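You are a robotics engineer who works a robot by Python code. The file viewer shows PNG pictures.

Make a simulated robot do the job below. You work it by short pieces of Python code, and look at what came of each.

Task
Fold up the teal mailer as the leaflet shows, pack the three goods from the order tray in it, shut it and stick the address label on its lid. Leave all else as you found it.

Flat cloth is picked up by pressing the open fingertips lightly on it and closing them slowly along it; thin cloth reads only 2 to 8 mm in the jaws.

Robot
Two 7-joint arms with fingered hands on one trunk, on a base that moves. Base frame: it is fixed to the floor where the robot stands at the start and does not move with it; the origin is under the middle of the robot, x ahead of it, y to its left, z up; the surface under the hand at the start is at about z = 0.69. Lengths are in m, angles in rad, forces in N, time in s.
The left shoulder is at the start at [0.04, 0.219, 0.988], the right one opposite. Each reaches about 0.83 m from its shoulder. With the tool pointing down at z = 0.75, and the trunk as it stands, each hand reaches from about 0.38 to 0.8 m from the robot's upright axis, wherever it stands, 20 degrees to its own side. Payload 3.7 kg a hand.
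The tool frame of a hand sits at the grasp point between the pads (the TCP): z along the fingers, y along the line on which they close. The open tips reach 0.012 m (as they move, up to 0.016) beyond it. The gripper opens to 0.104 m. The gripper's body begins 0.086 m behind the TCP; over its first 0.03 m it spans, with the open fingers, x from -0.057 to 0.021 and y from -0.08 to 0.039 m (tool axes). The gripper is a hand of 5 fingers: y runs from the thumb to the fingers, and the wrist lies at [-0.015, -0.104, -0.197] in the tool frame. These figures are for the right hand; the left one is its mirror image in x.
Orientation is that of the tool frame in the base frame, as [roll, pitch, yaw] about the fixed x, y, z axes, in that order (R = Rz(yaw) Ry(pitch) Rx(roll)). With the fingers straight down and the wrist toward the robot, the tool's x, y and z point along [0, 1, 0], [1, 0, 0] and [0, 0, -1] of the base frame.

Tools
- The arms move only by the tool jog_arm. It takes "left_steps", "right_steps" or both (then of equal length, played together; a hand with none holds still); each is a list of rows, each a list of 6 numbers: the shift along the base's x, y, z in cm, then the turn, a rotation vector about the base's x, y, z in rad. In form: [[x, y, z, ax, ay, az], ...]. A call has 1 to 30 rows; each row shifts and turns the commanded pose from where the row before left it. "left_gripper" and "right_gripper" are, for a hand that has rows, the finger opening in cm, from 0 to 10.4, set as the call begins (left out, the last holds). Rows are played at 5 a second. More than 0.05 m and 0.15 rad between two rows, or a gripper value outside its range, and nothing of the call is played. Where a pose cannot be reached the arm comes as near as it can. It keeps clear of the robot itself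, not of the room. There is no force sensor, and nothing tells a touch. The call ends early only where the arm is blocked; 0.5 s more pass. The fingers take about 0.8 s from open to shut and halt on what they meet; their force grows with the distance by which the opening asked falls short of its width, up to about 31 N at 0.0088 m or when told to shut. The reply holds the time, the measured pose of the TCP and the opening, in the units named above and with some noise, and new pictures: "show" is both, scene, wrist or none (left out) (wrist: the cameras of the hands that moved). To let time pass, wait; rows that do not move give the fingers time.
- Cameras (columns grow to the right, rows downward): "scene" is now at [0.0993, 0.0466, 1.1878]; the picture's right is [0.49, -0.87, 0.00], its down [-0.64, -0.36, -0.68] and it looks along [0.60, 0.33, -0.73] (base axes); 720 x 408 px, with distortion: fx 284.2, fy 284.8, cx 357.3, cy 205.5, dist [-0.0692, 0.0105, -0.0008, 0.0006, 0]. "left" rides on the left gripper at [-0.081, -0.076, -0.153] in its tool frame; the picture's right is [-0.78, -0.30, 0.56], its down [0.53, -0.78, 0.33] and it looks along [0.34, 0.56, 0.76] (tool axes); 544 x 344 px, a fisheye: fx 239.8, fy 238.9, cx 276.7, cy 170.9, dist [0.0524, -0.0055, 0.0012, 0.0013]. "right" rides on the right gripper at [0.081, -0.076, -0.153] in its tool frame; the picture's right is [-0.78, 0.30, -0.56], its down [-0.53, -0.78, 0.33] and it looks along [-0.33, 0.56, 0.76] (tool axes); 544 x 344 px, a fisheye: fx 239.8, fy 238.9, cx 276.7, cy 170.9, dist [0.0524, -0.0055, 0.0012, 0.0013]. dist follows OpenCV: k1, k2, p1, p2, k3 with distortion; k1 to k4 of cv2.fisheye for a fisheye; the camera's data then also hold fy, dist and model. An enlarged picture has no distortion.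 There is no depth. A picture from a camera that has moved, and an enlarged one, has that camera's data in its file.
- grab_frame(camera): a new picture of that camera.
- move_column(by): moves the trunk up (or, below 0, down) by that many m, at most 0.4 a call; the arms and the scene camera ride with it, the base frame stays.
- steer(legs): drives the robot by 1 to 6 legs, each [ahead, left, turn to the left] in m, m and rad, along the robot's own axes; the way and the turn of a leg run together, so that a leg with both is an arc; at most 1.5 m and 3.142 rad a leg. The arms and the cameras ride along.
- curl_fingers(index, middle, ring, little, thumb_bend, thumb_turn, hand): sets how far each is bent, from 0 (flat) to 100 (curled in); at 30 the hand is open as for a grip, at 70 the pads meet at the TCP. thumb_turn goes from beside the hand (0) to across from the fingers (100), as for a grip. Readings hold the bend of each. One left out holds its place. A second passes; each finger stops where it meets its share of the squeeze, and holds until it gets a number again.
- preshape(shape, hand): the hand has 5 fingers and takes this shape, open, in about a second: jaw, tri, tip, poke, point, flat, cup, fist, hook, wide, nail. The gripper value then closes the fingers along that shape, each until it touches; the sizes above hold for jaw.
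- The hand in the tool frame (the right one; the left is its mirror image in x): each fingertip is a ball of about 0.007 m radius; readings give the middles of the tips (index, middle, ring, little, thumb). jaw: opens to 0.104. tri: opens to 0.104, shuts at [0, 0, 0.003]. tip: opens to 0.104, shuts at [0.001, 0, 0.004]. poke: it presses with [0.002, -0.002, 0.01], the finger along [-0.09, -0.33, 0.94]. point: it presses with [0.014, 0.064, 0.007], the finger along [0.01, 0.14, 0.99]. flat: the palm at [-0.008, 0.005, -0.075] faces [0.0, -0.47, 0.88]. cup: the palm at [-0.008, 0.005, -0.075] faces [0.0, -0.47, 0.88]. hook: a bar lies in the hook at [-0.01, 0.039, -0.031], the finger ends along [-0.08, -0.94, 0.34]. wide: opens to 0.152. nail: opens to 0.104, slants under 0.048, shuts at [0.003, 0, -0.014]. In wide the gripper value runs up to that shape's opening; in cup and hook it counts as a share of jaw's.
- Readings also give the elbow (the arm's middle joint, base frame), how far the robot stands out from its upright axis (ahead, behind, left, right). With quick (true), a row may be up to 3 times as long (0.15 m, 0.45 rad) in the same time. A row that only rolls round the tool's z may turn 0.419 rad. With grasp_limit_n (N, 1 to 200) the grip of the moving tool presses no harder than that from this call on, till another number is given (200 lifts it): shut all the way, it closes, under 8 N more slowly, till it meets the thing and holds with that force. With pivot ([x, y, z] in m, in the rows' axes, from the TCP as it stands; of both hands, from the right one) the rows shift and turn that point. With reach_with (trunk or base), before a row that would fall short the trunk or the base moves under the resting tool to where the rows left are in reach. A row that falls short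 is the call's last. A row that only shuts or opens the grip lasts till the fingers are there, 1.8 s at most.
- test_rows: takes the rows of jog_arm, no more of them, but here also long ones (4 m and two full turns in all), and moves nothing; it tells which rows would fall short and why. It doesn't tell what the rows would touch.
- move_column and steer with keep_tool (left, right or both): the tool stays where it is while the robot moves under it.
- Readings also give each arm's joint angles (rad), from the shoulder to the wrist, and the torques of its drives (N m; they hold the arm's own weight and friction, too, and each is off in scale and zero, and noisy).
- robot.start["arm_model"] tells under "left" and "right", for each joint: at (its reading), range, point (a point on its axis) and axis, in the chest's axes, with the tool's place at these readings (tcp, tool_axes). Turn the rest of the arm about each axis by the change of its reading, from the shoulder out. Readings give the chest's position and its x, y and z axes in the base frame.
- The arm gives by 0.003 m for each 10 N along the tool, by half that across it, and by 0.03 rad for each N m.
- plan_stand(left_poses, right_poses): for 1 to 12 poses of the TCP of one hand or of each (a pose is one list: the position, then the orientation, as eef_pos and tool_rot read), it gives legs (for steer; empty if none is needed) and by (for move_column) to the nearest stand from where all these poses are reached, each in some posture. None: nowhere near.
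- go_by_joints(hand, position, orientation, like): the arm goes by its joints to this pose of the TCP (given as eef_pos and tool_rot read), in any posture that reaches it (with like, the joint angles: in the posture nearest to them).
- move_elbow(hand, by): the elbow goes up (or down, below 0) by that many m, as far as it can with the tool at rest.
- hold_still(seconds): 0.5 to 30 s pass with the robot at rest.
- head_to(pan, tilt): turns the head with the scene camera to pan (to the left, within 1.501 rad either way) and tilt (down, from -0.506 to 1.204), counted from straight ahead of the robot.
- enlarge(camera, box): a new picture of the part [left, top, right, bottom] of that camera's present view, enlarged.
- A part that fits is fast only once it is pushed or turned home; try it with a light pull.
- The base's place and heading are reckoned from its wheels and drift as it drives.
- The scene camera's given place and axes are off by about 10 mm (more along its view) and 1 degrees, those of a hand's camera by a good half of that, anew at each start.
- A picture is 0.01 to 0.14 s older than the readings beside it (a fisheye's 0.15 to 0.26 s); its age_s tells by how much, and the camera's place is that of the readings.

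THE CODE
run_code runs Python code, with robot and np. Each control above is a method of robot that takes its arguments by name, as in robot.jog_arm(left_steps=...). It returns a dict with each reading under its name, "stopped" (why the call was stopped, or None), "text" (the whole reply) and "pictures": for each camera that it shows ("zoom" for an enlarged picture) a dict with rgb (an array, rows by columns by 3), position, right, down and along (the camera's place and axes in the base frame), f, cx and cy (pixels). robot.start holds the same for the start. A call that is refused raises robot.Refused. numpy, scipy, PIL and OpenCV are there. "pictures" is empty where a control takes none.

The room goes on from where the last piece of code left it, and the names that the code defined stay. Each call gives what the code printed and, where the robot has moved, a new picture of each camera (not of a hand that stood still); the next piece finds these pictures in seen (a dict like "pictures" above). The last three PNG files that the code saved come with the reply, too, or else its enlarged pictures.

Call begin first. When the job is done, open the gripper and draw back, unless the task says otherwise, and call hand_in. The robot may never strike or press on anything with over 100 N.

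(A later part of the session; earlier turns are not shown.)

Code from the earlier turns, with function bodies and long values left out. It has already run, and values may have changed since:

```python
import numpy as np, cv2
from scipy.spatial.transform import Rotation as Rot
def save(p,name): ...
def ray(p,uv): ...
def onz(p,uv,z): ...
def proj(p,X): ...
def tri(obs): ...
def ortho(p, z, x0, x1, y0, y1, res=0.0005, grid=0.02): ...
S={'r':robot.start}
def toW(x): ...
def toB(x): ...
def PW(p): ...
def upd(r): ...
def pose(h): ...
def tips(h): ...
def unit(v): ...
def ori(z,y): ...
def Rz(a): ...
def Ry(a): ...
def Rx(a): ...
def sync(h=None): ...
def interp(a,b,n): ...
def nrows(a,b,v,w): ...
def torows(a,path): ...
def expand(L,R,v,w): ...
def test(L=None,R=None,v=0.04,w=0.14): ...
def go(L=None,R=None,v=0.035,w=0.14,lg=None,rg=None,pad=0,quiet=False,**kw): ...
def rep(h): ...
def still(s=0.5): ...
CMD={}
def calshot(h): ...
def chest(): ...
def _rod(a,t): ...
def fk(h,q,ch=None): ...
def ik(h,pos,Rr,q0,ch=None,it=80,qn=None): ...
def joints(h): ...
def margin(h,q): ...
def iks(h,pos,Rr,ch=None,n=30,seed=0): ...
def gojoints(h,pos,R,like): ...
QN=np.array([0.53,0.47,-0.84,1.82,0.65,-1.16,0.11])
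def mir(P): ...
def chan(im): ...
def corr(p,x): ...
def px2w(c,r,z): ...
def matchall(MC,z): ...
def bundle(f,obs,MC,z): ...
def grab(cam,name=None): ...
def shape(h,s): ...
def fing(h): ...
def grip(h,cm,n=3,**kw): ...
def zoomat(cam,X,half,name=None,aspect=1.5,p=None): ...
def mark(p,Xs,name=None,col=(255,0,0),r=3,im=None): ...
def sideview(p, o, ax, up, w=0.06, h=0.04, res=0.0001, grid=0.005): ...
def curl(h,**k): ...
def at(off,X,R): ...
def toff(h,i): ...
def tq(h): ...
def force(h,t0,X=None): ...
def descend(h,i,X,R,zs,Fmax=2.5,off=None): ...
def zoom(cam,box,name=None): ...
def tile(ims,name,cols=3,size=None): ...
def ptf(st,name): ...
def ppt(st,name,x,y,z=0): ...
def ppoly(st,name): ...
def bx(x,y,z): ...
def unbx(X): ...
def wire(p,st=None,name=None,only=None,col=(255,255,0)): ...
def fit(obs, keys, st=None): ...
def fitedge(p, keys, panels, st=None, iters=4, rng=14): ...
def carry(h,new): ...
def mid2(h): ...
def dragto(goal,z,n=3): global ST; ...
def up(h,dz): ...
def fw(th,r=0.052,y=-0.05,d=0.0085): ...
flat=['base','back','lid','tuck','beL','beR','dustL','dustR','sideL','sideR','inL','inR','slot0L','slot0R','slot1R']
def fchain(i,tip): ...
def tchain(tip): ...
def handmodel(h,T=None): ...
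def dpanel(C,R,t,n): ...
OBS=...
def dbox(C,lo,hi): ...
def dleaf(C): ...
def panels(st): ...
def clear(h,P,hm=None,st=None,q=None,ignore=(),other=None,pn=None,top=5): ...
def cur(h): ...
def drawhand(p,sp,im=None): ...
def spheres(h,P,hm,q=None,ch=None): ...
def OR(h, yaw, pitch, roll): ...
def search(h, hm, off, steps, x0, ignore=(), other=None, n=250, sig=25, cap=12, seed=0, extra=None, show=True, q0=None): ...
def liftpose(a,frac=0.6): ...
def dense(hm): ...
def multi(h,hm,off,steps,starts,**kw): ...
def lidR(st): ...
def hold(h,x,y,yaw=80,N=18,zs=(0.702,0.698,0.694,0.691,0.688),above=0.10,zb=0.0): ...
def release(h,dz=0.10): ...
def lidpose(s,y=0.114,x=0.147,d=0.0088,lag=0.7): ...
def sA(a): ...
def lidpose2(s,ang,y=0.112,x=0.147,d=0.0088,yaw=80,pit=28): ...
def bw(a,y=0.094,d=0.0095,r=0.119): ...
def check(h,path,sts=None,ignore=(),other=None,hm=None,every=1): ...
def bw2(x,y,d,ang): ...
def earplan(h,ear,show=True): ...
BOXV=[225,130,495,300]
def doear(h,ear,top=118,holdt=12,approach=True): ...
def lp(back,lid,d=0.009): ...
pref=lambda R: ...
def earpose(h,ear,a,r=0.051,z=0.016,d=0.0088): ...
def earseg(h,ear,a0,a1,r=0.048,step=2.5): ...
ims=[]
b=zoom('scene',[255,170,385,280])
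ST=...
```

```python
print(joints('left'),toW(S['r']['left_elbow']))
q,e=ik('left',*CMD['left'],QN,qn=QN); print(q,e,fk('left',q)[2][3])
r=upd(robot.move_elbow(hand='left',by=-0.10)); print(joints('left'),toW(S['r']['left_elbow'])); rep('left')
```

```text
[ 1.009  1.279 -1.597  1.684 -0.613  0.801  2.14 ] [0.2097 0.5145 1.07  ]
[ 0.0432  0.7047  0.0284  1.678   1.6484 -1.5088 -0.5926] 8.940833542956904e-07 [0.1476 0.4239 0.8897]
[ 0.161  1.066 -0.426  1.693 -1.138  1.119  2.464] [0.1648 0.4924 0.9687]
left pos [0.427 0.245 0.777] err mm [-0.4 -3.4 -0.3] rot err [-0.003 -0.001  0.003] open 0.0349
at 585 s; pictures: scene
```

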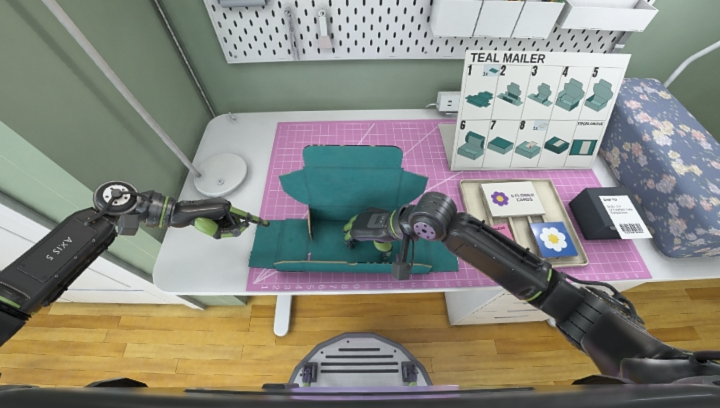

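```python
for q in ([0.1,0.6,-0.4,1.9,1.3,-0.4,-0.7],[0.0,0.6,-0.3,1.9,1.0,-0.4,-0.4],[0.0,0.7,-0.2,2.0,1.2,-0.4,-0.4]):
    p,R,pts,_=fk('left',np.array(q)); P=(p,Rot.from_matrix(R)); print(q,p,R[:,2],R[:,1],clear('left',P,q=np.array(q),other=cur('right'),top=2))
```

```text
[0.1, 0.6, -0.4, 1.9, 1.3, -0.4, -0.7] [0.5626 0.0973 0.8209] [ 0.4945 -0.4842 -0.7219] [ 0.519  -0.5018  0.692 ] [(-9.5, 'index', 'tuck'), (-8.8, 'thumbtip', 'lid')]
[0.0, 0.6, -0.3, 1.9, 1.0, -0.4, -0.4] [0.5667 0.1512 0.7887] [ 0.5018 -0.3673 -0.7832] [ 0.6651 -0.4151  0.6208] [(-8.5, 'thumb', 'dustL'), (20.8, 'thumbtip', 'lid')]
[0.0, 0.7, -0.2, 2.0, 1.2, -0.4, -0.4] [0.5683 0.1718 0.8606] [ 0.5391 -0.4511 -0.7113] [ 0.6244 -0.3527  0.6969] [(20.0, 'thumb', 'dustL'), (44.5, 'thumb', 'lid')]
at 585 s; pictures: none, as the robot has not moved
```

```python
def unflip(h,q=(0.25,0.55,-0.25,2.25,1.3,-0.45,-0.7),do=True):
    q=np.array(q); p,R,pts,_=fk(h,q); P=(p,Rot.from_matrix(R)); K=h[0].upper(); o='right' if h=='left' else 'left'
    print(p,R[:,2],clear(h,P,q=q,other=cur(o),top=3))
    mid=(np.array([CMD[h][0][0],CMD[h][0][1],max(0.97,CMD[h][0][2])]),interp(CMD[h],P,2)[0][1])
    if not do:
        check(h,interp(CMD[h],mid,3)+interp(mid,P,3),other=cur(o)); print(test(**{K:[mid,P]})); return
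    go(**{K:[mid,P]}); print(joints(h)); gojoints(h,P[0],P[1],q)
unflip('left',do=False)
```

```text
[0.5354 0.0623 1.0526] [ 0.6982 -0.6177 -0.362 ] [(115.1, 'thumb', 'tuck'), (164.1, 'thumb', 'lid'), (171.6, 'thumb', 'dustL')]
0 [(38.0, 'wrist', 'closet'), (80.7, 'indextip', 'dustL'), (112.6, 'indextip', 'lid')] 0.0 mg 0.62 j4 1.89
1 [(61.4, 'wrist', 'closet'), (116.0, 'indextip', 'dustL'), (126.9, 'indextip', 'tuck')] 0.0 mg 0.46 j4 2.05
2 [(86.3, 'wrist', 'closet'), (157.4, 'indextip', 'tuck'), (176.4, 'indextip', 'dustL')] 0.0 mg 0.35 j4 2.17
3 [(113.5, 'wrist', 'closet'), (133.2, 'indextip', 'tuck'), (172.0, 'indextip', 'lid')] 0.0 mg 0.24 j4 2.27
4 [(129.1, 'thumb', 'tuck'), (157.2, 'wrist', 'closet'), (169.9, 'thumb', 'lid')] 0.0 mg 0.21 j4 2.31
5 [(115.1, 'thumb', 'tuck'), (164.1, 'thumb', 'lid'), (171.6, 'thumb', 'dustL')] 0.0 mg 0.26 j4 2.25
every row is in reach
left fingertips at the last pose, as now bent (base frame): [[0.439, 0.699, 1.111], [0.393, 0.771, 1.07], [0.397, 0.786, 1.073], [0.401, 0.796, 1.078], [0.397, 0.716, 1.092]]
at 585 s; pictures: scene
```

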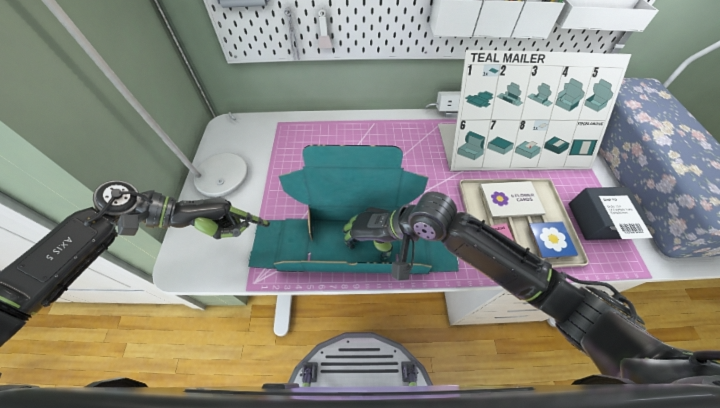

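```python
unflip('left')
Pm=(np.array([0.42,0.22,0.93]),OR('left',40,35,5)); Pn=(np.array([0.38,0.22,0.80]),OR('left',32,21,3))
check('left',interp(CMD['left'],Pm,3)+interp(Pm,Pn,3),other=cur('right'))
go(L=[Pm,Pn]); print(joints('left'))
P0,P1=earplan('left','feL')
```

```text
[0.5354 0.0623 1.0526] [ 0.6982 -0.6177 -0.362 ] [(115.1, 'thumb', 'tuck'), (164.1, 'thumb', 'lid'), (171.6, 'thumb', 'dustL')]
left pos [0.5327 0.0579 1.0552] err mm [-2.7 -4.4  2.6] rot err [0.002 0.002 0.003] open 0.0349
[ 0.834  1.061 -1.068  2.269 -1.047 -0.257  1.95 ]
left pos [0.5347 0.0626 1.0523] err mm [-0.7  0.2 -0.3] rot err [-0.004 -0.002 -0.003] open 0.0349
[ 0.777  1.058 -1.011  2.248  1.972  0.222 -1.084]
0 [(117.5, 'thumb', 'tuck'), (158.3, 'thumb', 'lid'), (164.6, 'thumb', 'dustL')] 0.0 mg 0.14 j4 2.38
1 [(104.5, 'indextip', 'tuck'), (142.5, 'indextip', 'lid'), (149.0, 'indextip', 'dustL')] 0.0 mg 0.08 j4 2.43
2 [(122.5, 'indextip', 'tuck'), (134.3, 'indextip', 'dustL'), (135.8, 'indextip', 'lid')] 0.0 mg 0.09 j4 2.43
3 [(109.4, 'indextip', 'dustL'), (120.2, 'indextip', 'lid'), (120.3, 'indextip', 'tuck')] 0.0 mg 0.07 j4 2.44
4 [(101.2, 'indextip', 'dustL'), (120.9, 'indextip', 'lid'), (123.9, 'thumb', 'feL')] 0.0 mg 0.07 j4 2.44
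5 [(77.8, 'indextip', 'feL'), (91.9, 'indextip', 'front'), (106.0, 'indextip', 'dustL')] 0.0 mg 0.09 j4 2.42
left pos [0.3781 0.219  0.7989] err mm [-1.9 -1.  -1.1] rot err [-0.002 -0.002 -0.001] open 0.0349
[ 0.134  1.578 -1.077  2.426  2.454  0.408 -1.361]
0 [(59.2, 'indextip', 'feL'), (79.9, 'indextip', 'front'), (104.9, 'indextip', 'stripL')] 0.0 mg 0.14 j4 2.37
1 [(42.2, 'indextip', 'feL'), (73.2, 'indextip', 'front'), (85.6, 'indextip', 'inL')] 0.0 mg 0.19 j4 2.32
2 [(27.8, 'indextip', 'feL'), (67.0, 'indextip', 'inL'), (67.3, 'indextip', 'stripL')] 0.0 mg 0.24 j4 2.27
3 [(24.4, 'indextip', 'feL'), (48.6, 'indextip', 'table'), (51.7, 'indextip', 'inL')] 0.0 mg 0.3 j4 2.21
4 [(14.6, 'indextip', 'feL'), (35.2, 'indextip', 'table'), (38.5, 'indextip', 'sideL')] 0.0 mg 0.33 j4 2.19
5 [(11.1, 'indextip', 'feL'), (21.9, 'indextip', 'table'), (26.2, 'indextip', 'sideL')] 0.0 mg 0.36 j4 2.16
6 [(8.6, 'indextip', 'table'), (11.5, 'indextip', 'feL'), (16.3, 'indextip', 'sideL')] 0.0 mg 0.39 j4 2.13
0 [(3.2, 'index', 'feL'), (8.9, 'indextip', 'table'), (9.3, 'indextip', 'sideL')] 0.0 mg 0.4 j4 2.12
1 [(3.1, 'index', 'feL'), (7.6, 'indextip', 'sideL'), (9.3, 'indextip', 'table')] 0.0 mg 0.45 j4 2.07
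2 [(3.3, 'index', 'feL'), (8.1, 'indextip', 'sideL'), (9.8, 'indextip', 'table')] 0.0 mg 0.5 j4 2.01
3 [(3.7, 'index', 'feL'), (8.4, 'indextip', 'sideL'), (10.1, 'indextip', 'table')] 0.0 mg 0.56 j4 1.96
4 [(4.3, 'index', 'feL'), (8.8, 'indextip', 'sideL'), (10.5, 'indextip', 'table')] 0.0 mg 0.62 j4 1.89
5 [(5.1, 'index', 'feL'), (9.0, 'indextip', 'sideL'), (10.7, 'indextip', 'table')] 0.0 mg 0.45 j4 1.82
6 [(6.1, 'index', 'feL'), (9.1, 'indextip', 'sideL'), (10.2, 'indextip', 'base')] 0.0 mg 0.28 j4 1.76
7 [(6.8, 'index', 'feL'), (9.1, 'indextip', 'base'), (10.5, 'indextip', 'sideL')] 0.0 mg 0.26 j4 1.75
8 [(7.2, 'index', 'feL'), (9.0, 'indextip', 'base'), (10.7, 'indextip', 'table')] 0.0 mg 0.23 j4 1.74
every row is in reach
left fingertips at the last pose, as now bent (base frame): [[0.339, 0.753, 0.71], [0.3, 0.837, 0.733], [0.309, 0.851, 0.731], [0.317, 0.859, 0.73], [0.308, 0.779, 0.74]]
at 596 s; pictures: scene, left
```

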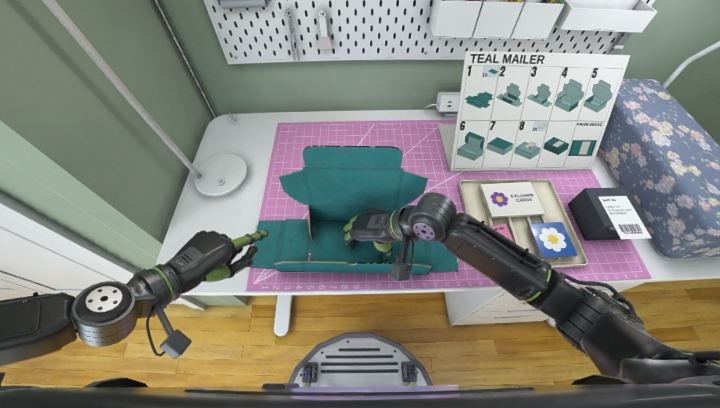

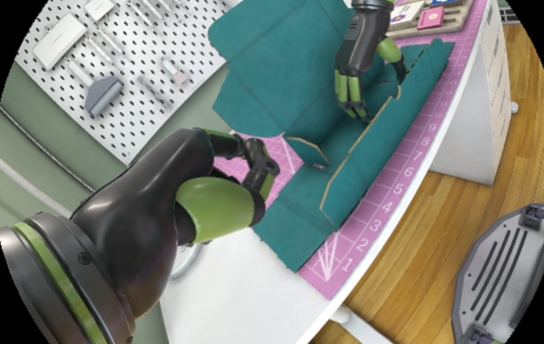

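```python
r=upd(robot.move_elbow(hand='left',by=-0.2)); print(joints('left'),toW(S['r']['left_elbow']))
go(L=P0,v=0.02); go(L=P1,v=0.008); print(joints('left'))
go(L=[earpose('left','feL',a) for a in np.arange(-4,31,2.0)]); print(toff('left',0))
a=zoom('scene',[255,190,385,300]); tile([wire(a,dict(ST,feL=30)),a],'a.png')
```

```text
[ 0.134  1.578 -1.077  2.426  2.452  0.41  -1.361] [0.1307 0.5341 1.1142]
left pos [0.3306 0.2434 0.7232] err mm [ 0.1 -0.8  0.6] rot err [-0.003  0.001 -0.003] open 0.0349
left pos [0.3295 0.2091 0.6845] err mm [-0.1 -0.   1.9] rot err [-0.001  0.001 -0.003] open 0.0349
[-0.014  1.316 -1.229  2.142  1.892  0.48  -1.077]
left pos [0.3678 0.2075 0.6842] err mm [-1.2 -0.3 -0.2] rot err [ 0.001 -0.006 -0.002] open 0.033
[-0.0118  0.0655  0.    ]
at 604 s; pictures: scene, left, a.png
```

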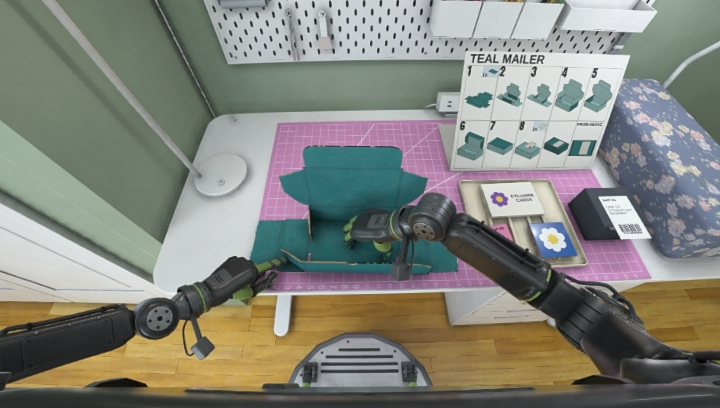

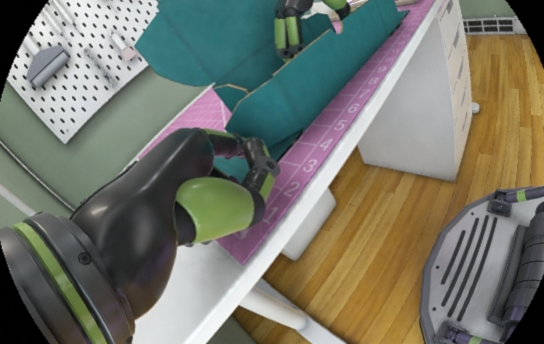

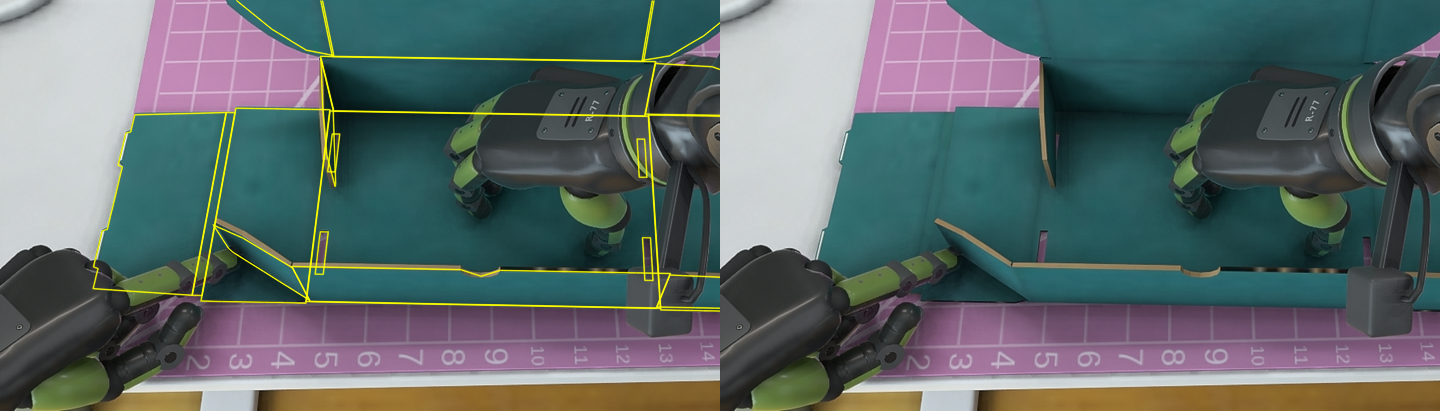

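```python
ims=[]
for a0,a1 in ((30,55),(55,80),(80,100),(100,113)):
    earseg('left','feL',a0,a1)
    if a1>70: ims.append(wire(zoom('scene',[255,190,385,300]),dict(ST,feL=a1),only=['feL','front','base']))
still(8); earseg('left','feL',113,65,step=6); go(L=(CMD['left'][0]+[0,0.03,0.01],CMD['left'][1]),v=0.015); print(joints('left'))
b=zoom('scene',[255,190,385,300]); ims.append(b); tile(ims,'a.png',cols=2)
```

```text
55 tip [-0.0214  0.1501  0.0156] [ 0.0023  0.0689 -0.0026]
80 tip [-0.0251  0.1134  0.027 ] [-0.0095  0.0758 -0.0063]
100 tip [-0.0241  0.1038  0.0187] [-0.0151  0.0739 -0.0048]
113 tip [-0.0196  0.0933  0.0186] [-0.0161  0.0752 -0.0047]
65 tip [-0.0371  0.1303  0.0223] [-0.0397  0.069  -0.0081]
left pos [0.4058 0.2387 0.6836] err mm [-1.5  0.6  0.3] rot err [-0.     0.001 -0.004] open 0.0315
[ 1.066  1.248 -2.098  1.77   0.555  0.368  0.709]
at 625 s; pictures: scene, left, a.png
```

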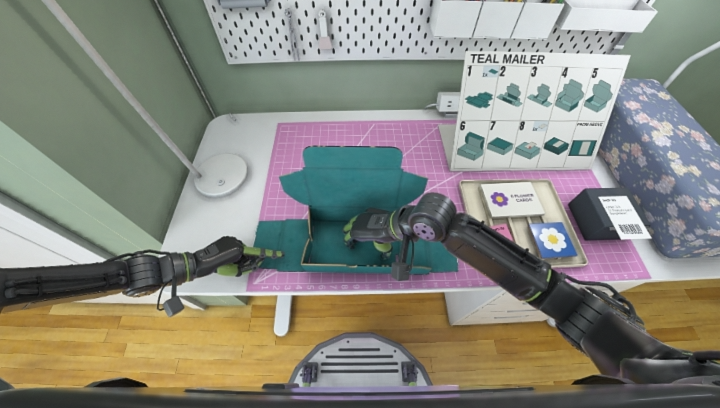

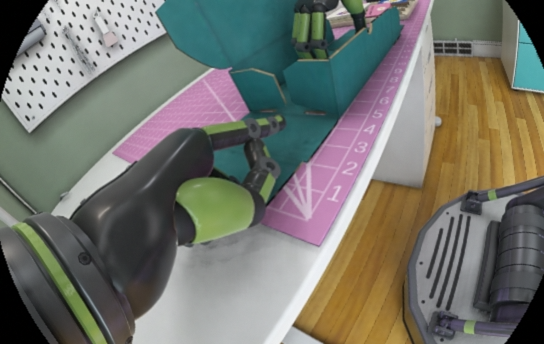

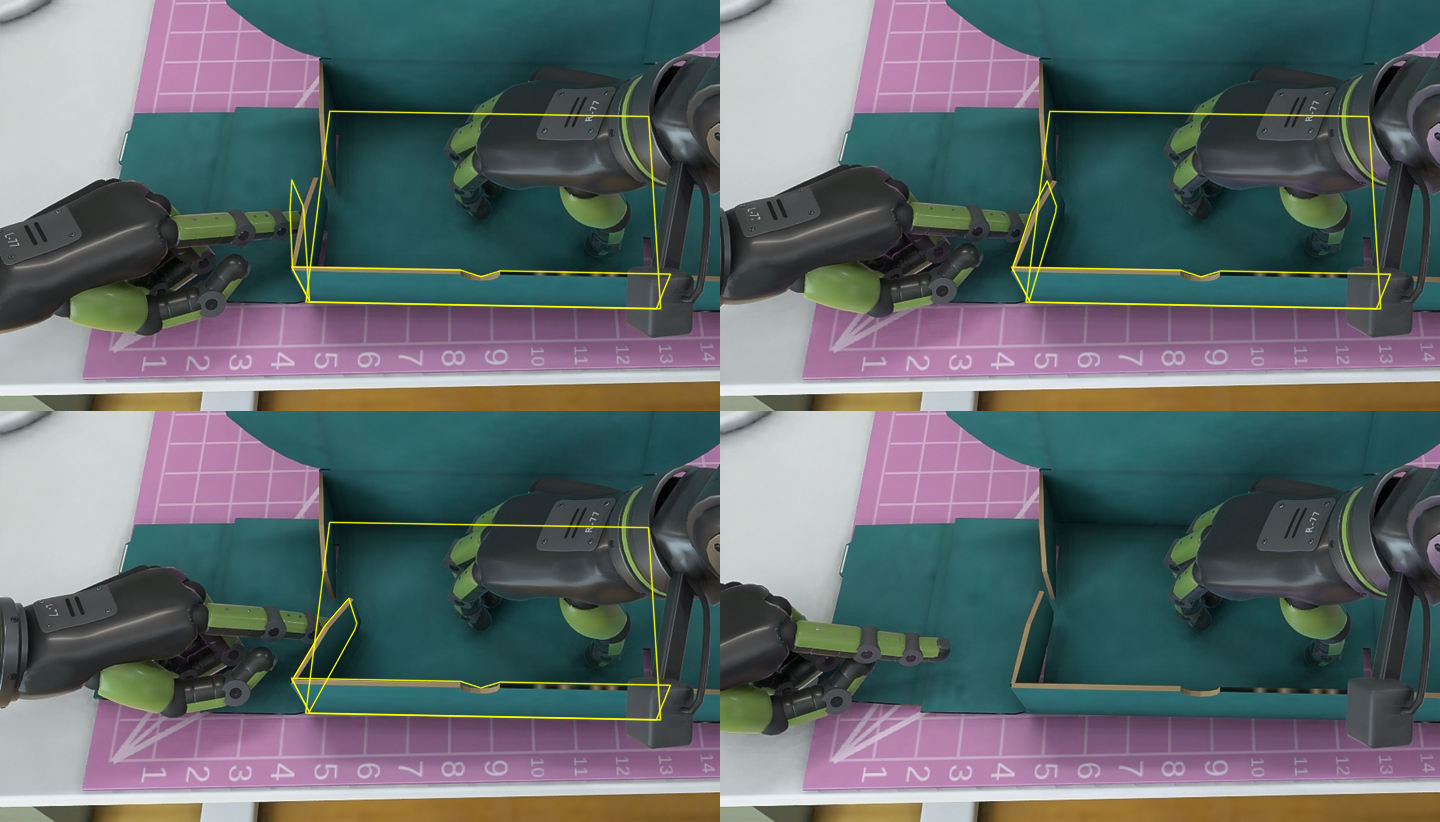

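```python
ST['feL']=97
go(L=[(CMD['left'][0]+[0,0.01,0.08],CMD['left'][1]),([0.42,0.20,0.84],OR('left',70,5,5))],v=0.025); print(joints('left'),toW(S['r']['left_elbow']))
shape('left','jaw'); grip('left',6.0); still(0.5); fing('left')
r=upd(robot.move_elbow(hand='left',by=-0.15)); print(joints('left'),toW(S['r']['left_elbow']))
RL=Rz(ST['yaw'])*OR('left',88,0,0); oL=toff('left',1)
pth=[at(oL,bx(0.001,0.08,0.11),RL),at(oL,bx(0.001,0.082,0.035),RL),at(oL,bx(0.001,0.107,0.035),RL)]
check('left',interp(CMD['left'],pth[0],3)+interp(pth[0],pth[1],3),other=cur('right')); print(test(L=pth))
```

```text
left pos [0.4193 0.1998 0.8413] err mm [-0.7 -0.2  1.3] rot err [ 0.001 -0.003  0.004] open 0.0315
[ 2.058  1.21  -2.519  2.155 -1.051  0.469  2.347] [0.2309 0.5065 1.1706]
left jaw open 0.0949 bend [30.0, 35.0, 37.0, 43.0, 33.0, 98.0] tips [[-0.0076, 0.0592, 0.0028], [0.01, 0.0533, 0.004], [0.0271, 0.0494, 0.0018], [0.0449, 0.0455, -0.014], [-0.0021, -0.0557, 0.0035]]
left jaw open 0.0598 bend [47.0, 47.0, 46.0, 47.0, 47.0, 100.0] tips [[-0.0065, 0.0369, 0.0042], [0.0115, 0.0365, 0.0035], [0.0269, 0.038, 0.0011], [0.0424, 0.0391, -0.0119], [0.0, -0.038, 0.0031]]
left jaw open 0.0597 bend [47.0, 47.0, 46.0, 47.0, 47.0, 100.0] tips [[-0.0065, 0.0369, 0.0042], [0.0115, 0.0365, 0.0035], [0.0269, 0.038, 0.0011], [0.0424, 0.0391, -0.0119], [0.0, -0.038, 0.0031]]
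[ 0.419  1.208 -0.613  2.157 -1.497  1.009  2.59 ] [0.1824 0.5095 1.0221]
0 [(52.0, 'little', 'dustL'), (62.4, 'little', 'lid'), (67.9, 'little', 'tuck')] 0.0 mg 0.42 j4 2.1
1 [(44.1, 'little', 'dustL'), (44.5, 'little', 'lid'), (50.0, 'little', 'tuck')] 0.0 mg 0.47 j4 2.04
2 [(36.1, 'littletip', 'lid'), (38.0, 'palm', 'tuck'), (38.3, 'palm', 'dustL')] 0.0 mg 0.54 j4 1.97
3 [(27.5, 'indextip', 'feL'), (29.2, 'ringtip', 'beL'), (33.6, 'littletip', 'lid')] 0.0 mg 0.58 j4 1.93
4 [(11.3, 'ringtip', 'beL'), (11.5, 'indextip', 'feL'), (31.2, 'littletip', 'lid')] 0.0 mg 0.62 j4 1.89
5 [(7.2, 'middletip', 'beL'), (8.7, 'middletip', 'feL'), (25.8, 'indextip', 'base')] 0.0 mg 0.67 j4 1.84
every row is in reach
left fingertips at the last pose, as now bent (base frame): [[0.338, 0.772, 0.728], [0.355, 0.775, 0.727], [0.371, 0.777, 0.73], [0.386, 0.778, 0.743], [0.33, 0.847, 0.729]]
at 632 s; pictures: scene, left
```

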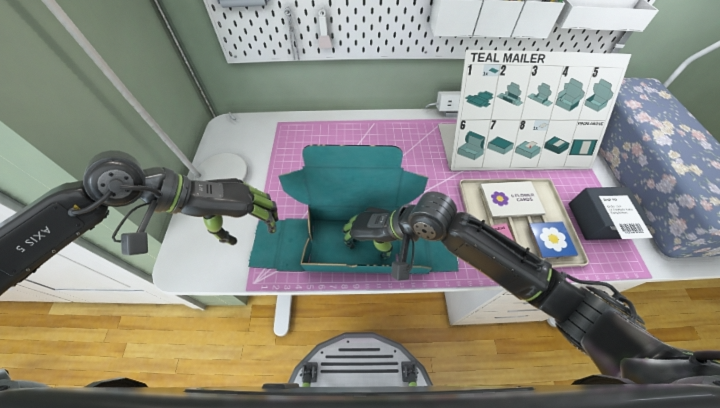

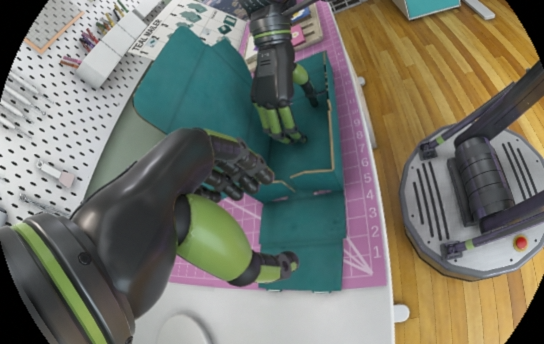

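```python
go(L=pth[0],v=0.025); go(L=pth[1],v=0.012); go(L=pth[2],v=0.004); still(6)
a=zoom('scene',[255,180,385,290])
go(L=at(oL,bx(0.001,0.086,0.035),RL),v=0.006); go(L=at(oL,bx(0.001,0.086,0.12),RL),v=0.02); go(L=at(oL,bx(-0.02,0.16,0.14),RL))
b=zoom('scene',[255,180,385,290]); tile([a,wire(b,dict(ST,beL=90,feL=90)),b],'a.png',cols=2)
```

```text
left pos [0.4474 0.1274 0.8064] err mm [-4.1  0.   0.2] rot err [ 0.002 -0.002 -0.007] open 0.0597
left pos [0.4533 0.1299 0.7321] err mm [1.8 0.4 0.9] rot err [-0.001 -0.    -0.002] open 0.0597
left pos [0.4528 0.1528 0.7314] err mm [ 0.6 -1.6  0.2] rot err [-0.003 -0.    -0.002] open 0.0597
left pos [0.4511 0.1338 0.733 ] err mm [-0.6  0.4  1.8] rot err [-0.001 -0.    -0.002] open 0.0594
left pos [0.4525 0.1361 0.8163] err mm [0.8 2.7 0.1] rot err [-0.001 -0.002 -0.002] open 0.0594
left pos [0.4335 0.2073 0.8383] err mm [ 0.9 -0.7  2.1] rot err [-0.003 -0.002 -0.002] open 0.0594
at 647 s; pictures: scene, left, a.png
```

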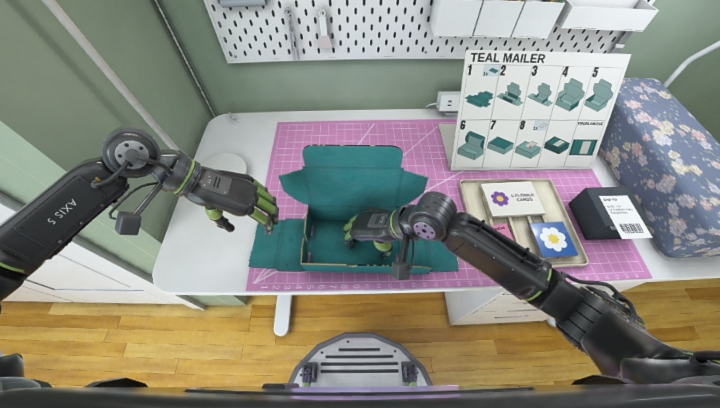

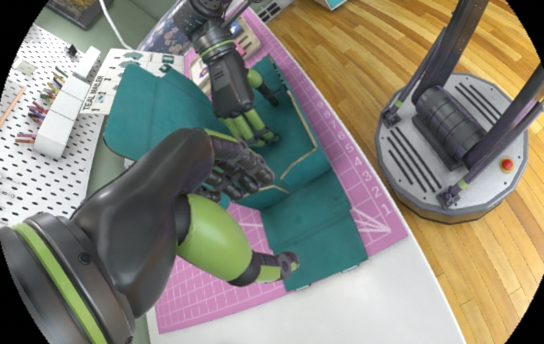

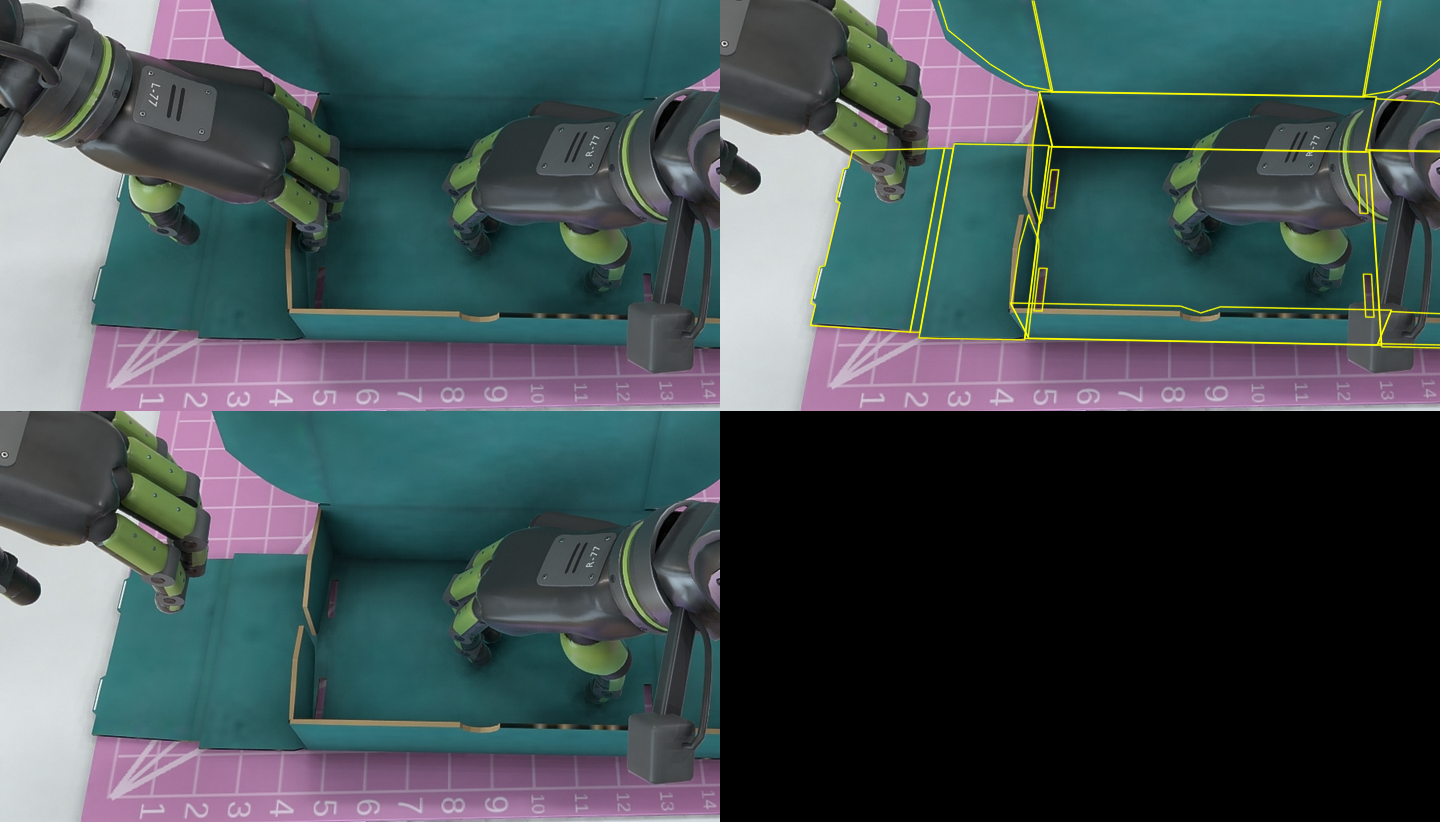

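```python
ST.update(beL=86,feL=86,front=85.5,back=86)
def natural(h,pos=None,ang=(45,25,0)):
    s=1 if h=='left' else -1; K=h[0].upper(); pos=np.array([0.47,0.17*s,1.03]) if pos is None else np.array(pos); R=OR(h,*ang)
    q,e=ik(h,pos,R,QN,qn=QN); print(q,e)
    P=(np.array([0.46,0.17*s,1.03]),OR(h,75,20,0)); go(**{K:[up(h,0.06),P]})
    gojoints(h,pos,R,q); print(toW(S['r'][h+'_elbow']))
release('right',0.12); go(R=([0.42,-0.2,0.86],OR('right',50,5,10)))
natural('left',[0.52,0.15,1.02])
```

```text
right pos [ 0.4204 -0.2023  0.8608] err mm [ 0.4 -2.3  0.8] rot err [ 0.005  0.001 -0.003] open 0.0588
[ 0.6104  0.8499 -0.2357  2.254   1.2368 -1.2165  0.1047] 1.3706115507391112e-06
left pos [0.4616 0.1713 1.0339] err mm [1.6 1.3 3.9] rot err [ 0.001  0.005 -0.003] open 0.0594
left pos [0.5203 0.1496 1.0192] err mm [ 0.3 -0.4 -0.8] rot err [0.004 0.003 0.001] open 0.0594
[ 0.89   1.15  -0.661  2.262  1.311 -0.885  0.237]
[0.2349 0.5025 1.0484]
at 659 s; pictures: scene, right, left
```

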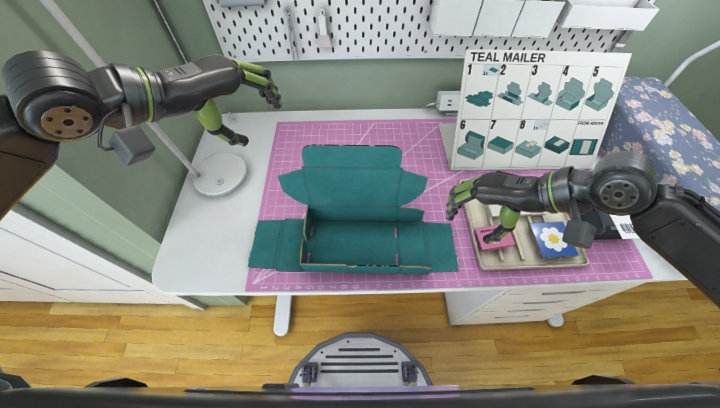

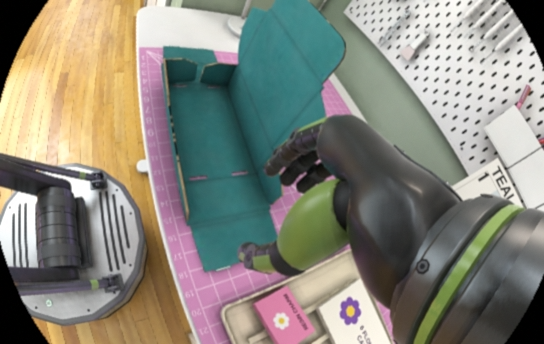

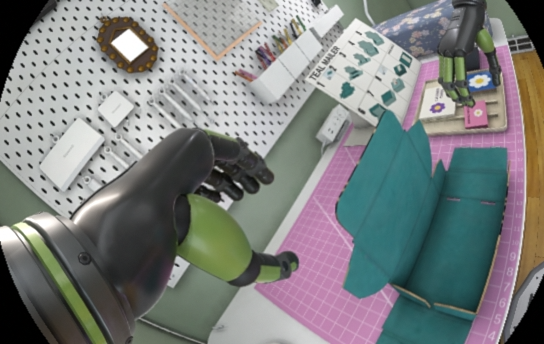

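```python
go(L=[([0.44,0.10,0.97],OR('left',60,10,0)),(bx(-0.025,0.05,0.14),Rz(ST['yaw'])*OR('left',68,0,0))]); print(joints('left'))
t0L=hold('left',-0.018,0.035,68,N=17,above=0.11)
curl('right',index=25,middle=100,ring=100,little=100,thumb_bend=10,thumb_turn=0); curl('right',thumb_bend=100,thumb_turn=10); still(1.5); fing('right')
b=zoom('scene',BOXV); ST=fitedge(b,['x','y','yaw','back','lid'],flat,rng=8); wire(b,name='a.png'); print(joints('right'))
P0,P1=earplan('right','beR')
```

```text
left pos [0.437  0.0593 0.8331] err mm [ 0.4 -2.4  0.4] rot err [ 0.001 -0.002  0.001] open 0.0594
[ 0.833  0.777 -1.073  2.192  1.101 -1.154  0.019]
hold left 0.694 [-3.2  2.8 24.7] [ 1.2 -3.1 13.4]
right fingers open 0.1422 bend [25.0, 93.0, 91.0, 79.0, 23.0, 28.0] tips [[0.0065, 0.0662, 0.0], [-0.0085, -0.0184, -0.0446], [-0.0235, -0.0233, -0.0448], [-0.0335, -0.014, -0.0229], [0.0929, -0.0565, -0.0482]]
right fingers open 0.0522 bend [25.0, 100.0, 100.0, 87.0, 100.0, 40.0] tips [[0.0065, 0.0662, 0.0], [-0.0085, -0.0072, -0.0583], [-0.0246, -0.0097, -0.062], [-0.0309, -0.0202, -0.0393], [0.0478, 0.0388, -0.046]]
right fingers open 0.0343 bend [25.0, 100.0, 100.0, 95.0, 100.0, 82.0] tips [[0.0065, 0.0662, 0.0], [-0.0085, -0.0072, -0.0583], [-0.0245, -0.0091, -0.0628], [-0.0334, -0.0175, -0.0588], [0.0231, 0.036, -0.0368]]
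{'x': 0.4603, 'y': 0.0115, 'yaw': -1.4, 'back': 88.4, 'lid': -1.2} n 261 med px 0.5
[ 0.161  1.161 -0.284  2.257  1.454 -1.033 -0.127]
0 [(41.3, 'index', 'dustR'), (75.6, 'index', 'lid'), (85.8, 'index', 'tuck')] 0.0 mg 0.44 j4 2.08
1 [(26.0, 'index', 'dustR'), (62.4, 'indextip', 'beR'), (73.2, 'indextip', 'lid')] 0.0 mg 0.65 j4 1.86
2 [(31.2, 'index', 'dustR'), (35.5, 'indextip', 'beR'), (57.1, 'little', 'goods')] 0.0 mg 0.66 j4 1.62
3 [(21.3, 'little', 'goods'), (21.8, 'indextip', 'beR'), (48.4, 'little', 'tray')] 0.0 mg 0.55 j4 1.34
4 [(11.9, 'indextip', 'beR'), (13.6, 'little', 'goods'), (35.3, 'indextip', 'table')] 0.0 mg 0.58 j4 1.32
5 [(9.5, 'indextip', 'beR'), (13.1, 'littletip', 'goods'), (22.0, 'indextip', 'table')] 0.0 mg 0.6 j4 1.3
6 [(8.6, 'indextip', 'table'), (11.5, 'indextip', 'beR'), (13.5, 'palm', 'goods')] 0.0 mg 0.63 j4 1.26
0 [(8.9, 'indextip', 'table'), (9.3, 'indextip', 'sideR'), (9.9, 'index', 'beR')] 0.0 mg 0.62 j4 1.32
1 [(7.6, 'indextip', 'sideR'), (9.3, 'indextip', 'table'), (9.7, 'palm', 'goods')] 0.0 mg 0.68 j4 1.4
2 [(6.2, 'palm', 'goods'), (8.0, 'indextip', 'sideR'), (9.7, 'indextip', 'table')] 0.0 mg 0.74 j4 1.46
3 [(4.2, 'palm', 'goods'), (8.3, 'indextip', 'sideR'), (9.6, 'index', 'beR')] 0.0 mg 0.8 j4 1.52
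4 [(3.9, 'palm', 'goods'), (8.6, 'index', 'beR'), (8.6, 'indextip', 'sideR')] 0.0 mg 0.87 j4 1.58
5 [(3.1, 'palm', 'goods'), (7.8, 'index', 'beR'), (8.8, 'indextip', 'sideR')] 0.0 mg 0.88 j4 1.64
6 [(1.9, 'palm', 'goods'), (7.1, 'index', 'beR'), (8.9, 'indextip', 'sideR')] 0.0 mg 0.84 j4 1.67
7 [(6.0, 'index', 'beR'), (9.0, 'indextip', 'base'), (9.7, 'palm', 'goods')] 0.0 mg 0.82 j4 1.69
8 [(5.4, 'index', 'beR'), (8.9, 'indextip', 'base'), (9.9, 'little', 'inR')] 0.0 mg 0.82 j4 1.7
every row is in reach
right fingertips at the last pose, as now bent (base frame): [[0.402, 0.588, 0.71], [0.391, 0.496, 0.73], [0.405, 0.486, 0.728], [0.408, 0.479, 0.718], [0.378, 0.553, 0.737]]
at 672 s; pictures: scene, right, left, a.png
```

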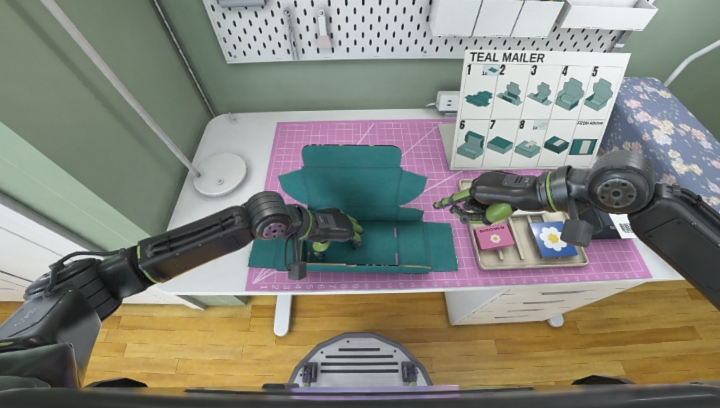

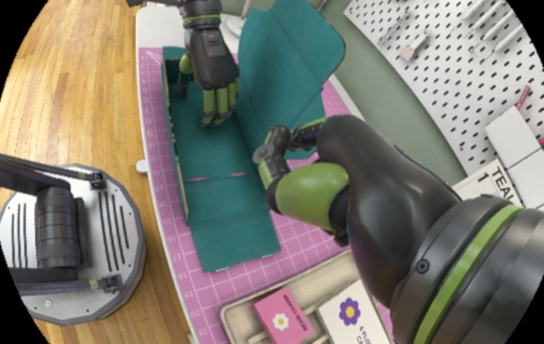

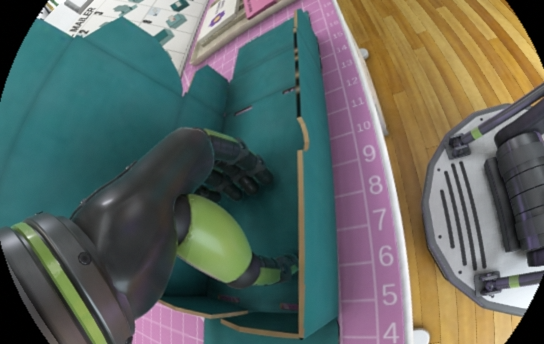

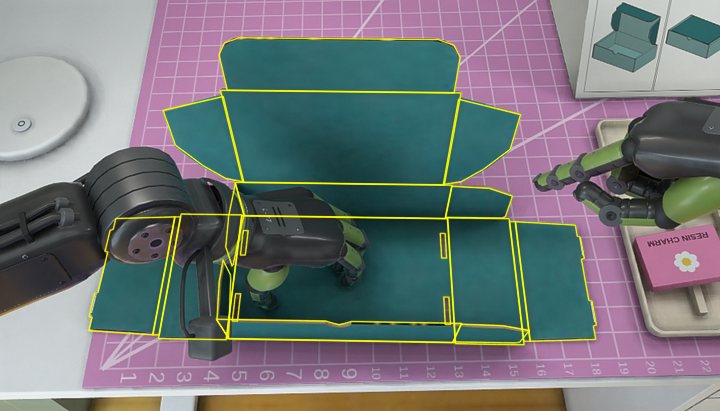

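```python
go(R=([0.44,-0.30,0.90],OR('right',20,0,10)))
curl('right',little=100); still(1)
Gs=zoom('scene',[455,170,595,275],'a.png')
Gr=zoomat('right',[0.52,-0.39,0.72],110,'b.png',aspect=1); print(joints('right'))
```

```text
right pos [ 0.4396 -0.3011  0.9005] err mm [-0.4 -1.1  0.5] rot err [ 0.006  0.    -0.002] open 0.0337
right fingers open 0.0337 bend [25.0, 100.0, 100.0, 100.0, 100.0, 81.0] tips [[0.0065, 0.0662, 0.0], [-0.0085, -0.0072, -0.0583], [-0.0255, -0.0099, -0.0632], [-0.0366, -0.0102, -0.067], [0.023, 0.0362, -0.0351]]
[-0.337  1.304  0.351  2.276  1.361 -1.068  0.314]
at 675 s; pictures: scene, right, a.png, b.png
```

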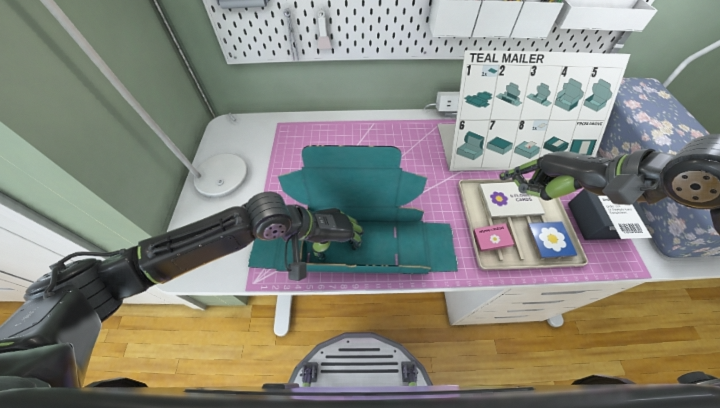

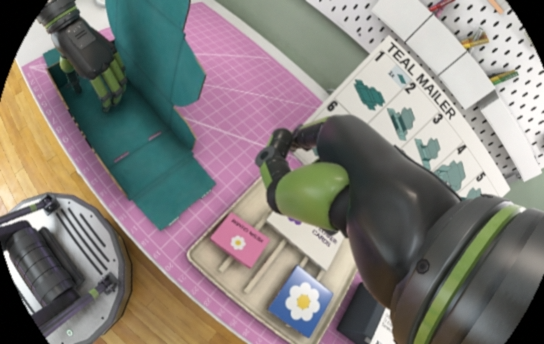

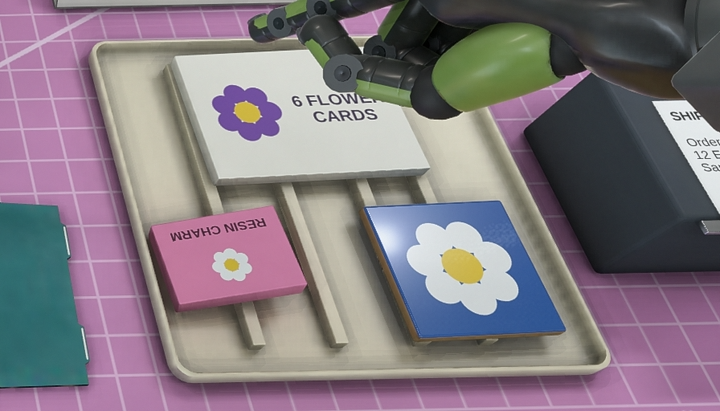

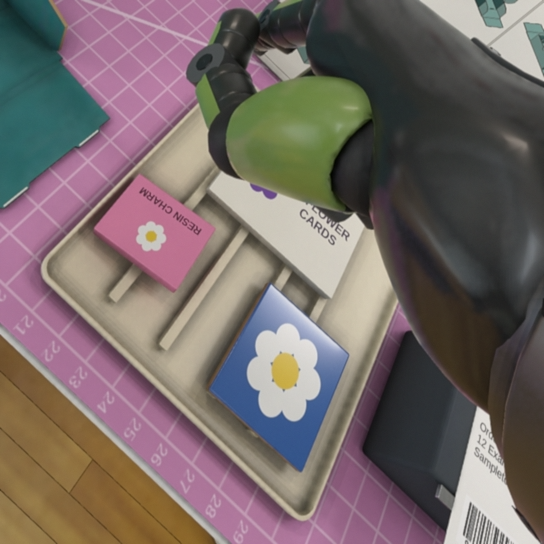

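```python
G={}
for nm,A,Bv in (('pink',[(152,228),(273,207),(305,285),(177,305)],[(140,175),(215,229),(175,290),(95,230)]),('blue',[(366,207),(500,201),(565,332),(420,338)],[(272,285),(349,352),(300,471),(212,388)]),('cards',[(221,178),(429,169)],[(211,193),(331,296)]),('rail',[(258,345),(339,344)],[(113,298),(163,345)])):
    P=[]
    for u,v in zip(A,Bv):
        X,e=tri([(Gs,u),(Gr,v)]); P.append(X); print(nm,X,round(e[0]*1000,1))
    G[nm]=np.array(P); print('  sides',np.linalg.norm(G[nm]-np.roll(G[nm],-1,0),axis=1))
print(onz(Gs,[174,55],G['cards'][:,2].mean()))
```

```text
pink [ 0.4938 -0.2831  0.703 ] 0.5
pink [ 0.5003 -0.3561  0.7172] 0.1
pink [ 0.4457 -0.3599  0.7175] 0.7
pink [ 0.4408 -0.2879  0.7001] 0.7
  sides [0.0746 0.0547 0.0743 0.0533]
blue [ 0.5083 -0.4264  0.7003] 0.6
blue [ 0.5124 -0.5134  0.7015] 0.4
blue [ 0.4201 -0.514   0.7046] 0.6
blue [ 0.4191 -0.429   0.6998] 0.1
  sides [0.0871 0.0924 0.0852 0.0893]
cards [ 0.5289 -0.3371  0.7025] 1.1
cards [ 0.5372 -0.4762  0.7019] 0.9
  sides [0.1394 0.1394]
rail [ 0.4164 -0.3319  0.6967] 0.3
rail [ 0.4179 -0.3828  0.6938] 0.2
  sides [0.051 0.051]
[[ 0.6314 -0.3306  0.7022]]
at 675 s; pictures: none, as the robot has not moved
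```

```python
OBS['goods']=([0.41,-0.52,0.69],[0.635,-0.28,0.725])
NOM={'right':np.array([0.0065,0.0662,0.0]),'left':np.array([-0.007,0.0668,-0.0013])}
def earpose(h,ear,a,r=0.051,z=0.016,d=0.0088):
    s=1 if h=='left' else -1; back=ear[0]=='b'
    if back: k=[0,45,90,120]; ang=[np.interp(a,k,v) for v in ([48,47,48,52],[-10,0,11,17],[40,37,29,22])]
    else: k=[0,45,90,120]; ang=[np.interp(a,k,v) for v in ([32,36,45,48],[21,19,15,14],[3,14,23,25])]
    X=ppt(dict(ST,**{ear:a}),ear,(0.0665+z)*(1 if back else -1),s*(0.105+r),-d)
    o=NOM[h]+np.clip(toff(h,0)-NOM[h],-0.012,0.012)
    return at(o,X,Rz(ST['yaw'])*OR(h,*ang))
P0,P1=earplan('right','beR',show=False)
mid=(np.array([0.47,-0.24,0.82]),OR('right',45,0,30))
check('right',interp(CMD['right'],mid,2)+interp(mid,P0,3),other=cur('left'))
go(R=[mid,P0],v=0.025,quiet=True); go(R=P1,v=0.008); print(joints('right'))
go(R=[earpose('right','beR',a) for a in np.arange(-4,46,2.0)]); print(toff('right',0))
VR=[340,170,470,280]
a=zoom('scene',VR); tile([wire(a,dict(ST,beR=45)),a],'a.png')
```

```text
0 [(82.8, 'indextip', 'dustR'), (134.9, 'indextip', 'lid'), (135.9, 'indextip', 'beR')] 0.0 mg 0.47 j4 2.05
1 [(42.3, 'indextip', 'dustR'), (83.5, 'indextip', 'beR'), (94.3, 'indextip', 'lid')] 0.0 mg 0.61 j4 1.75
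2 [(39.8, 'indextip', 'dustR'), (59.5, 'indextip', 'beR'), (83.1, 'little', 'goods')] 0.0 mg 0.56 j4 1.63
3 [(37.1, 'indextip', 'beR'), (45.8, 'index', 'dustR'), (58.0, 'little', 'goods')] 0.0 mg 0.52 j4 1.49
4 [(21.8, 'indextip', 'beR'), (34.1, 'little', 'goods'), (47.0, 'little', 'tray')] 0.0 mg 0.48 j4 1.34
right pos [ 0.5026 -0.196   0.7145] err mm [ 0.8  1.9 -1. ] rot err [-0.    -0.002  0.003] open 0.0337
[ 0.546  0.651 -0.613  1.248  1.599 -1.372 -0.4  ]
right pos [ 0.4525 -0.1859  0.7055] err mm [ 0.6  2.2 -0.4] rot err [-0.001 -0.    -0.008] open 0.0325
[ 0.0161  0.0687 -0.0024]
at 686 s; pictures: scene, right, a.png
```

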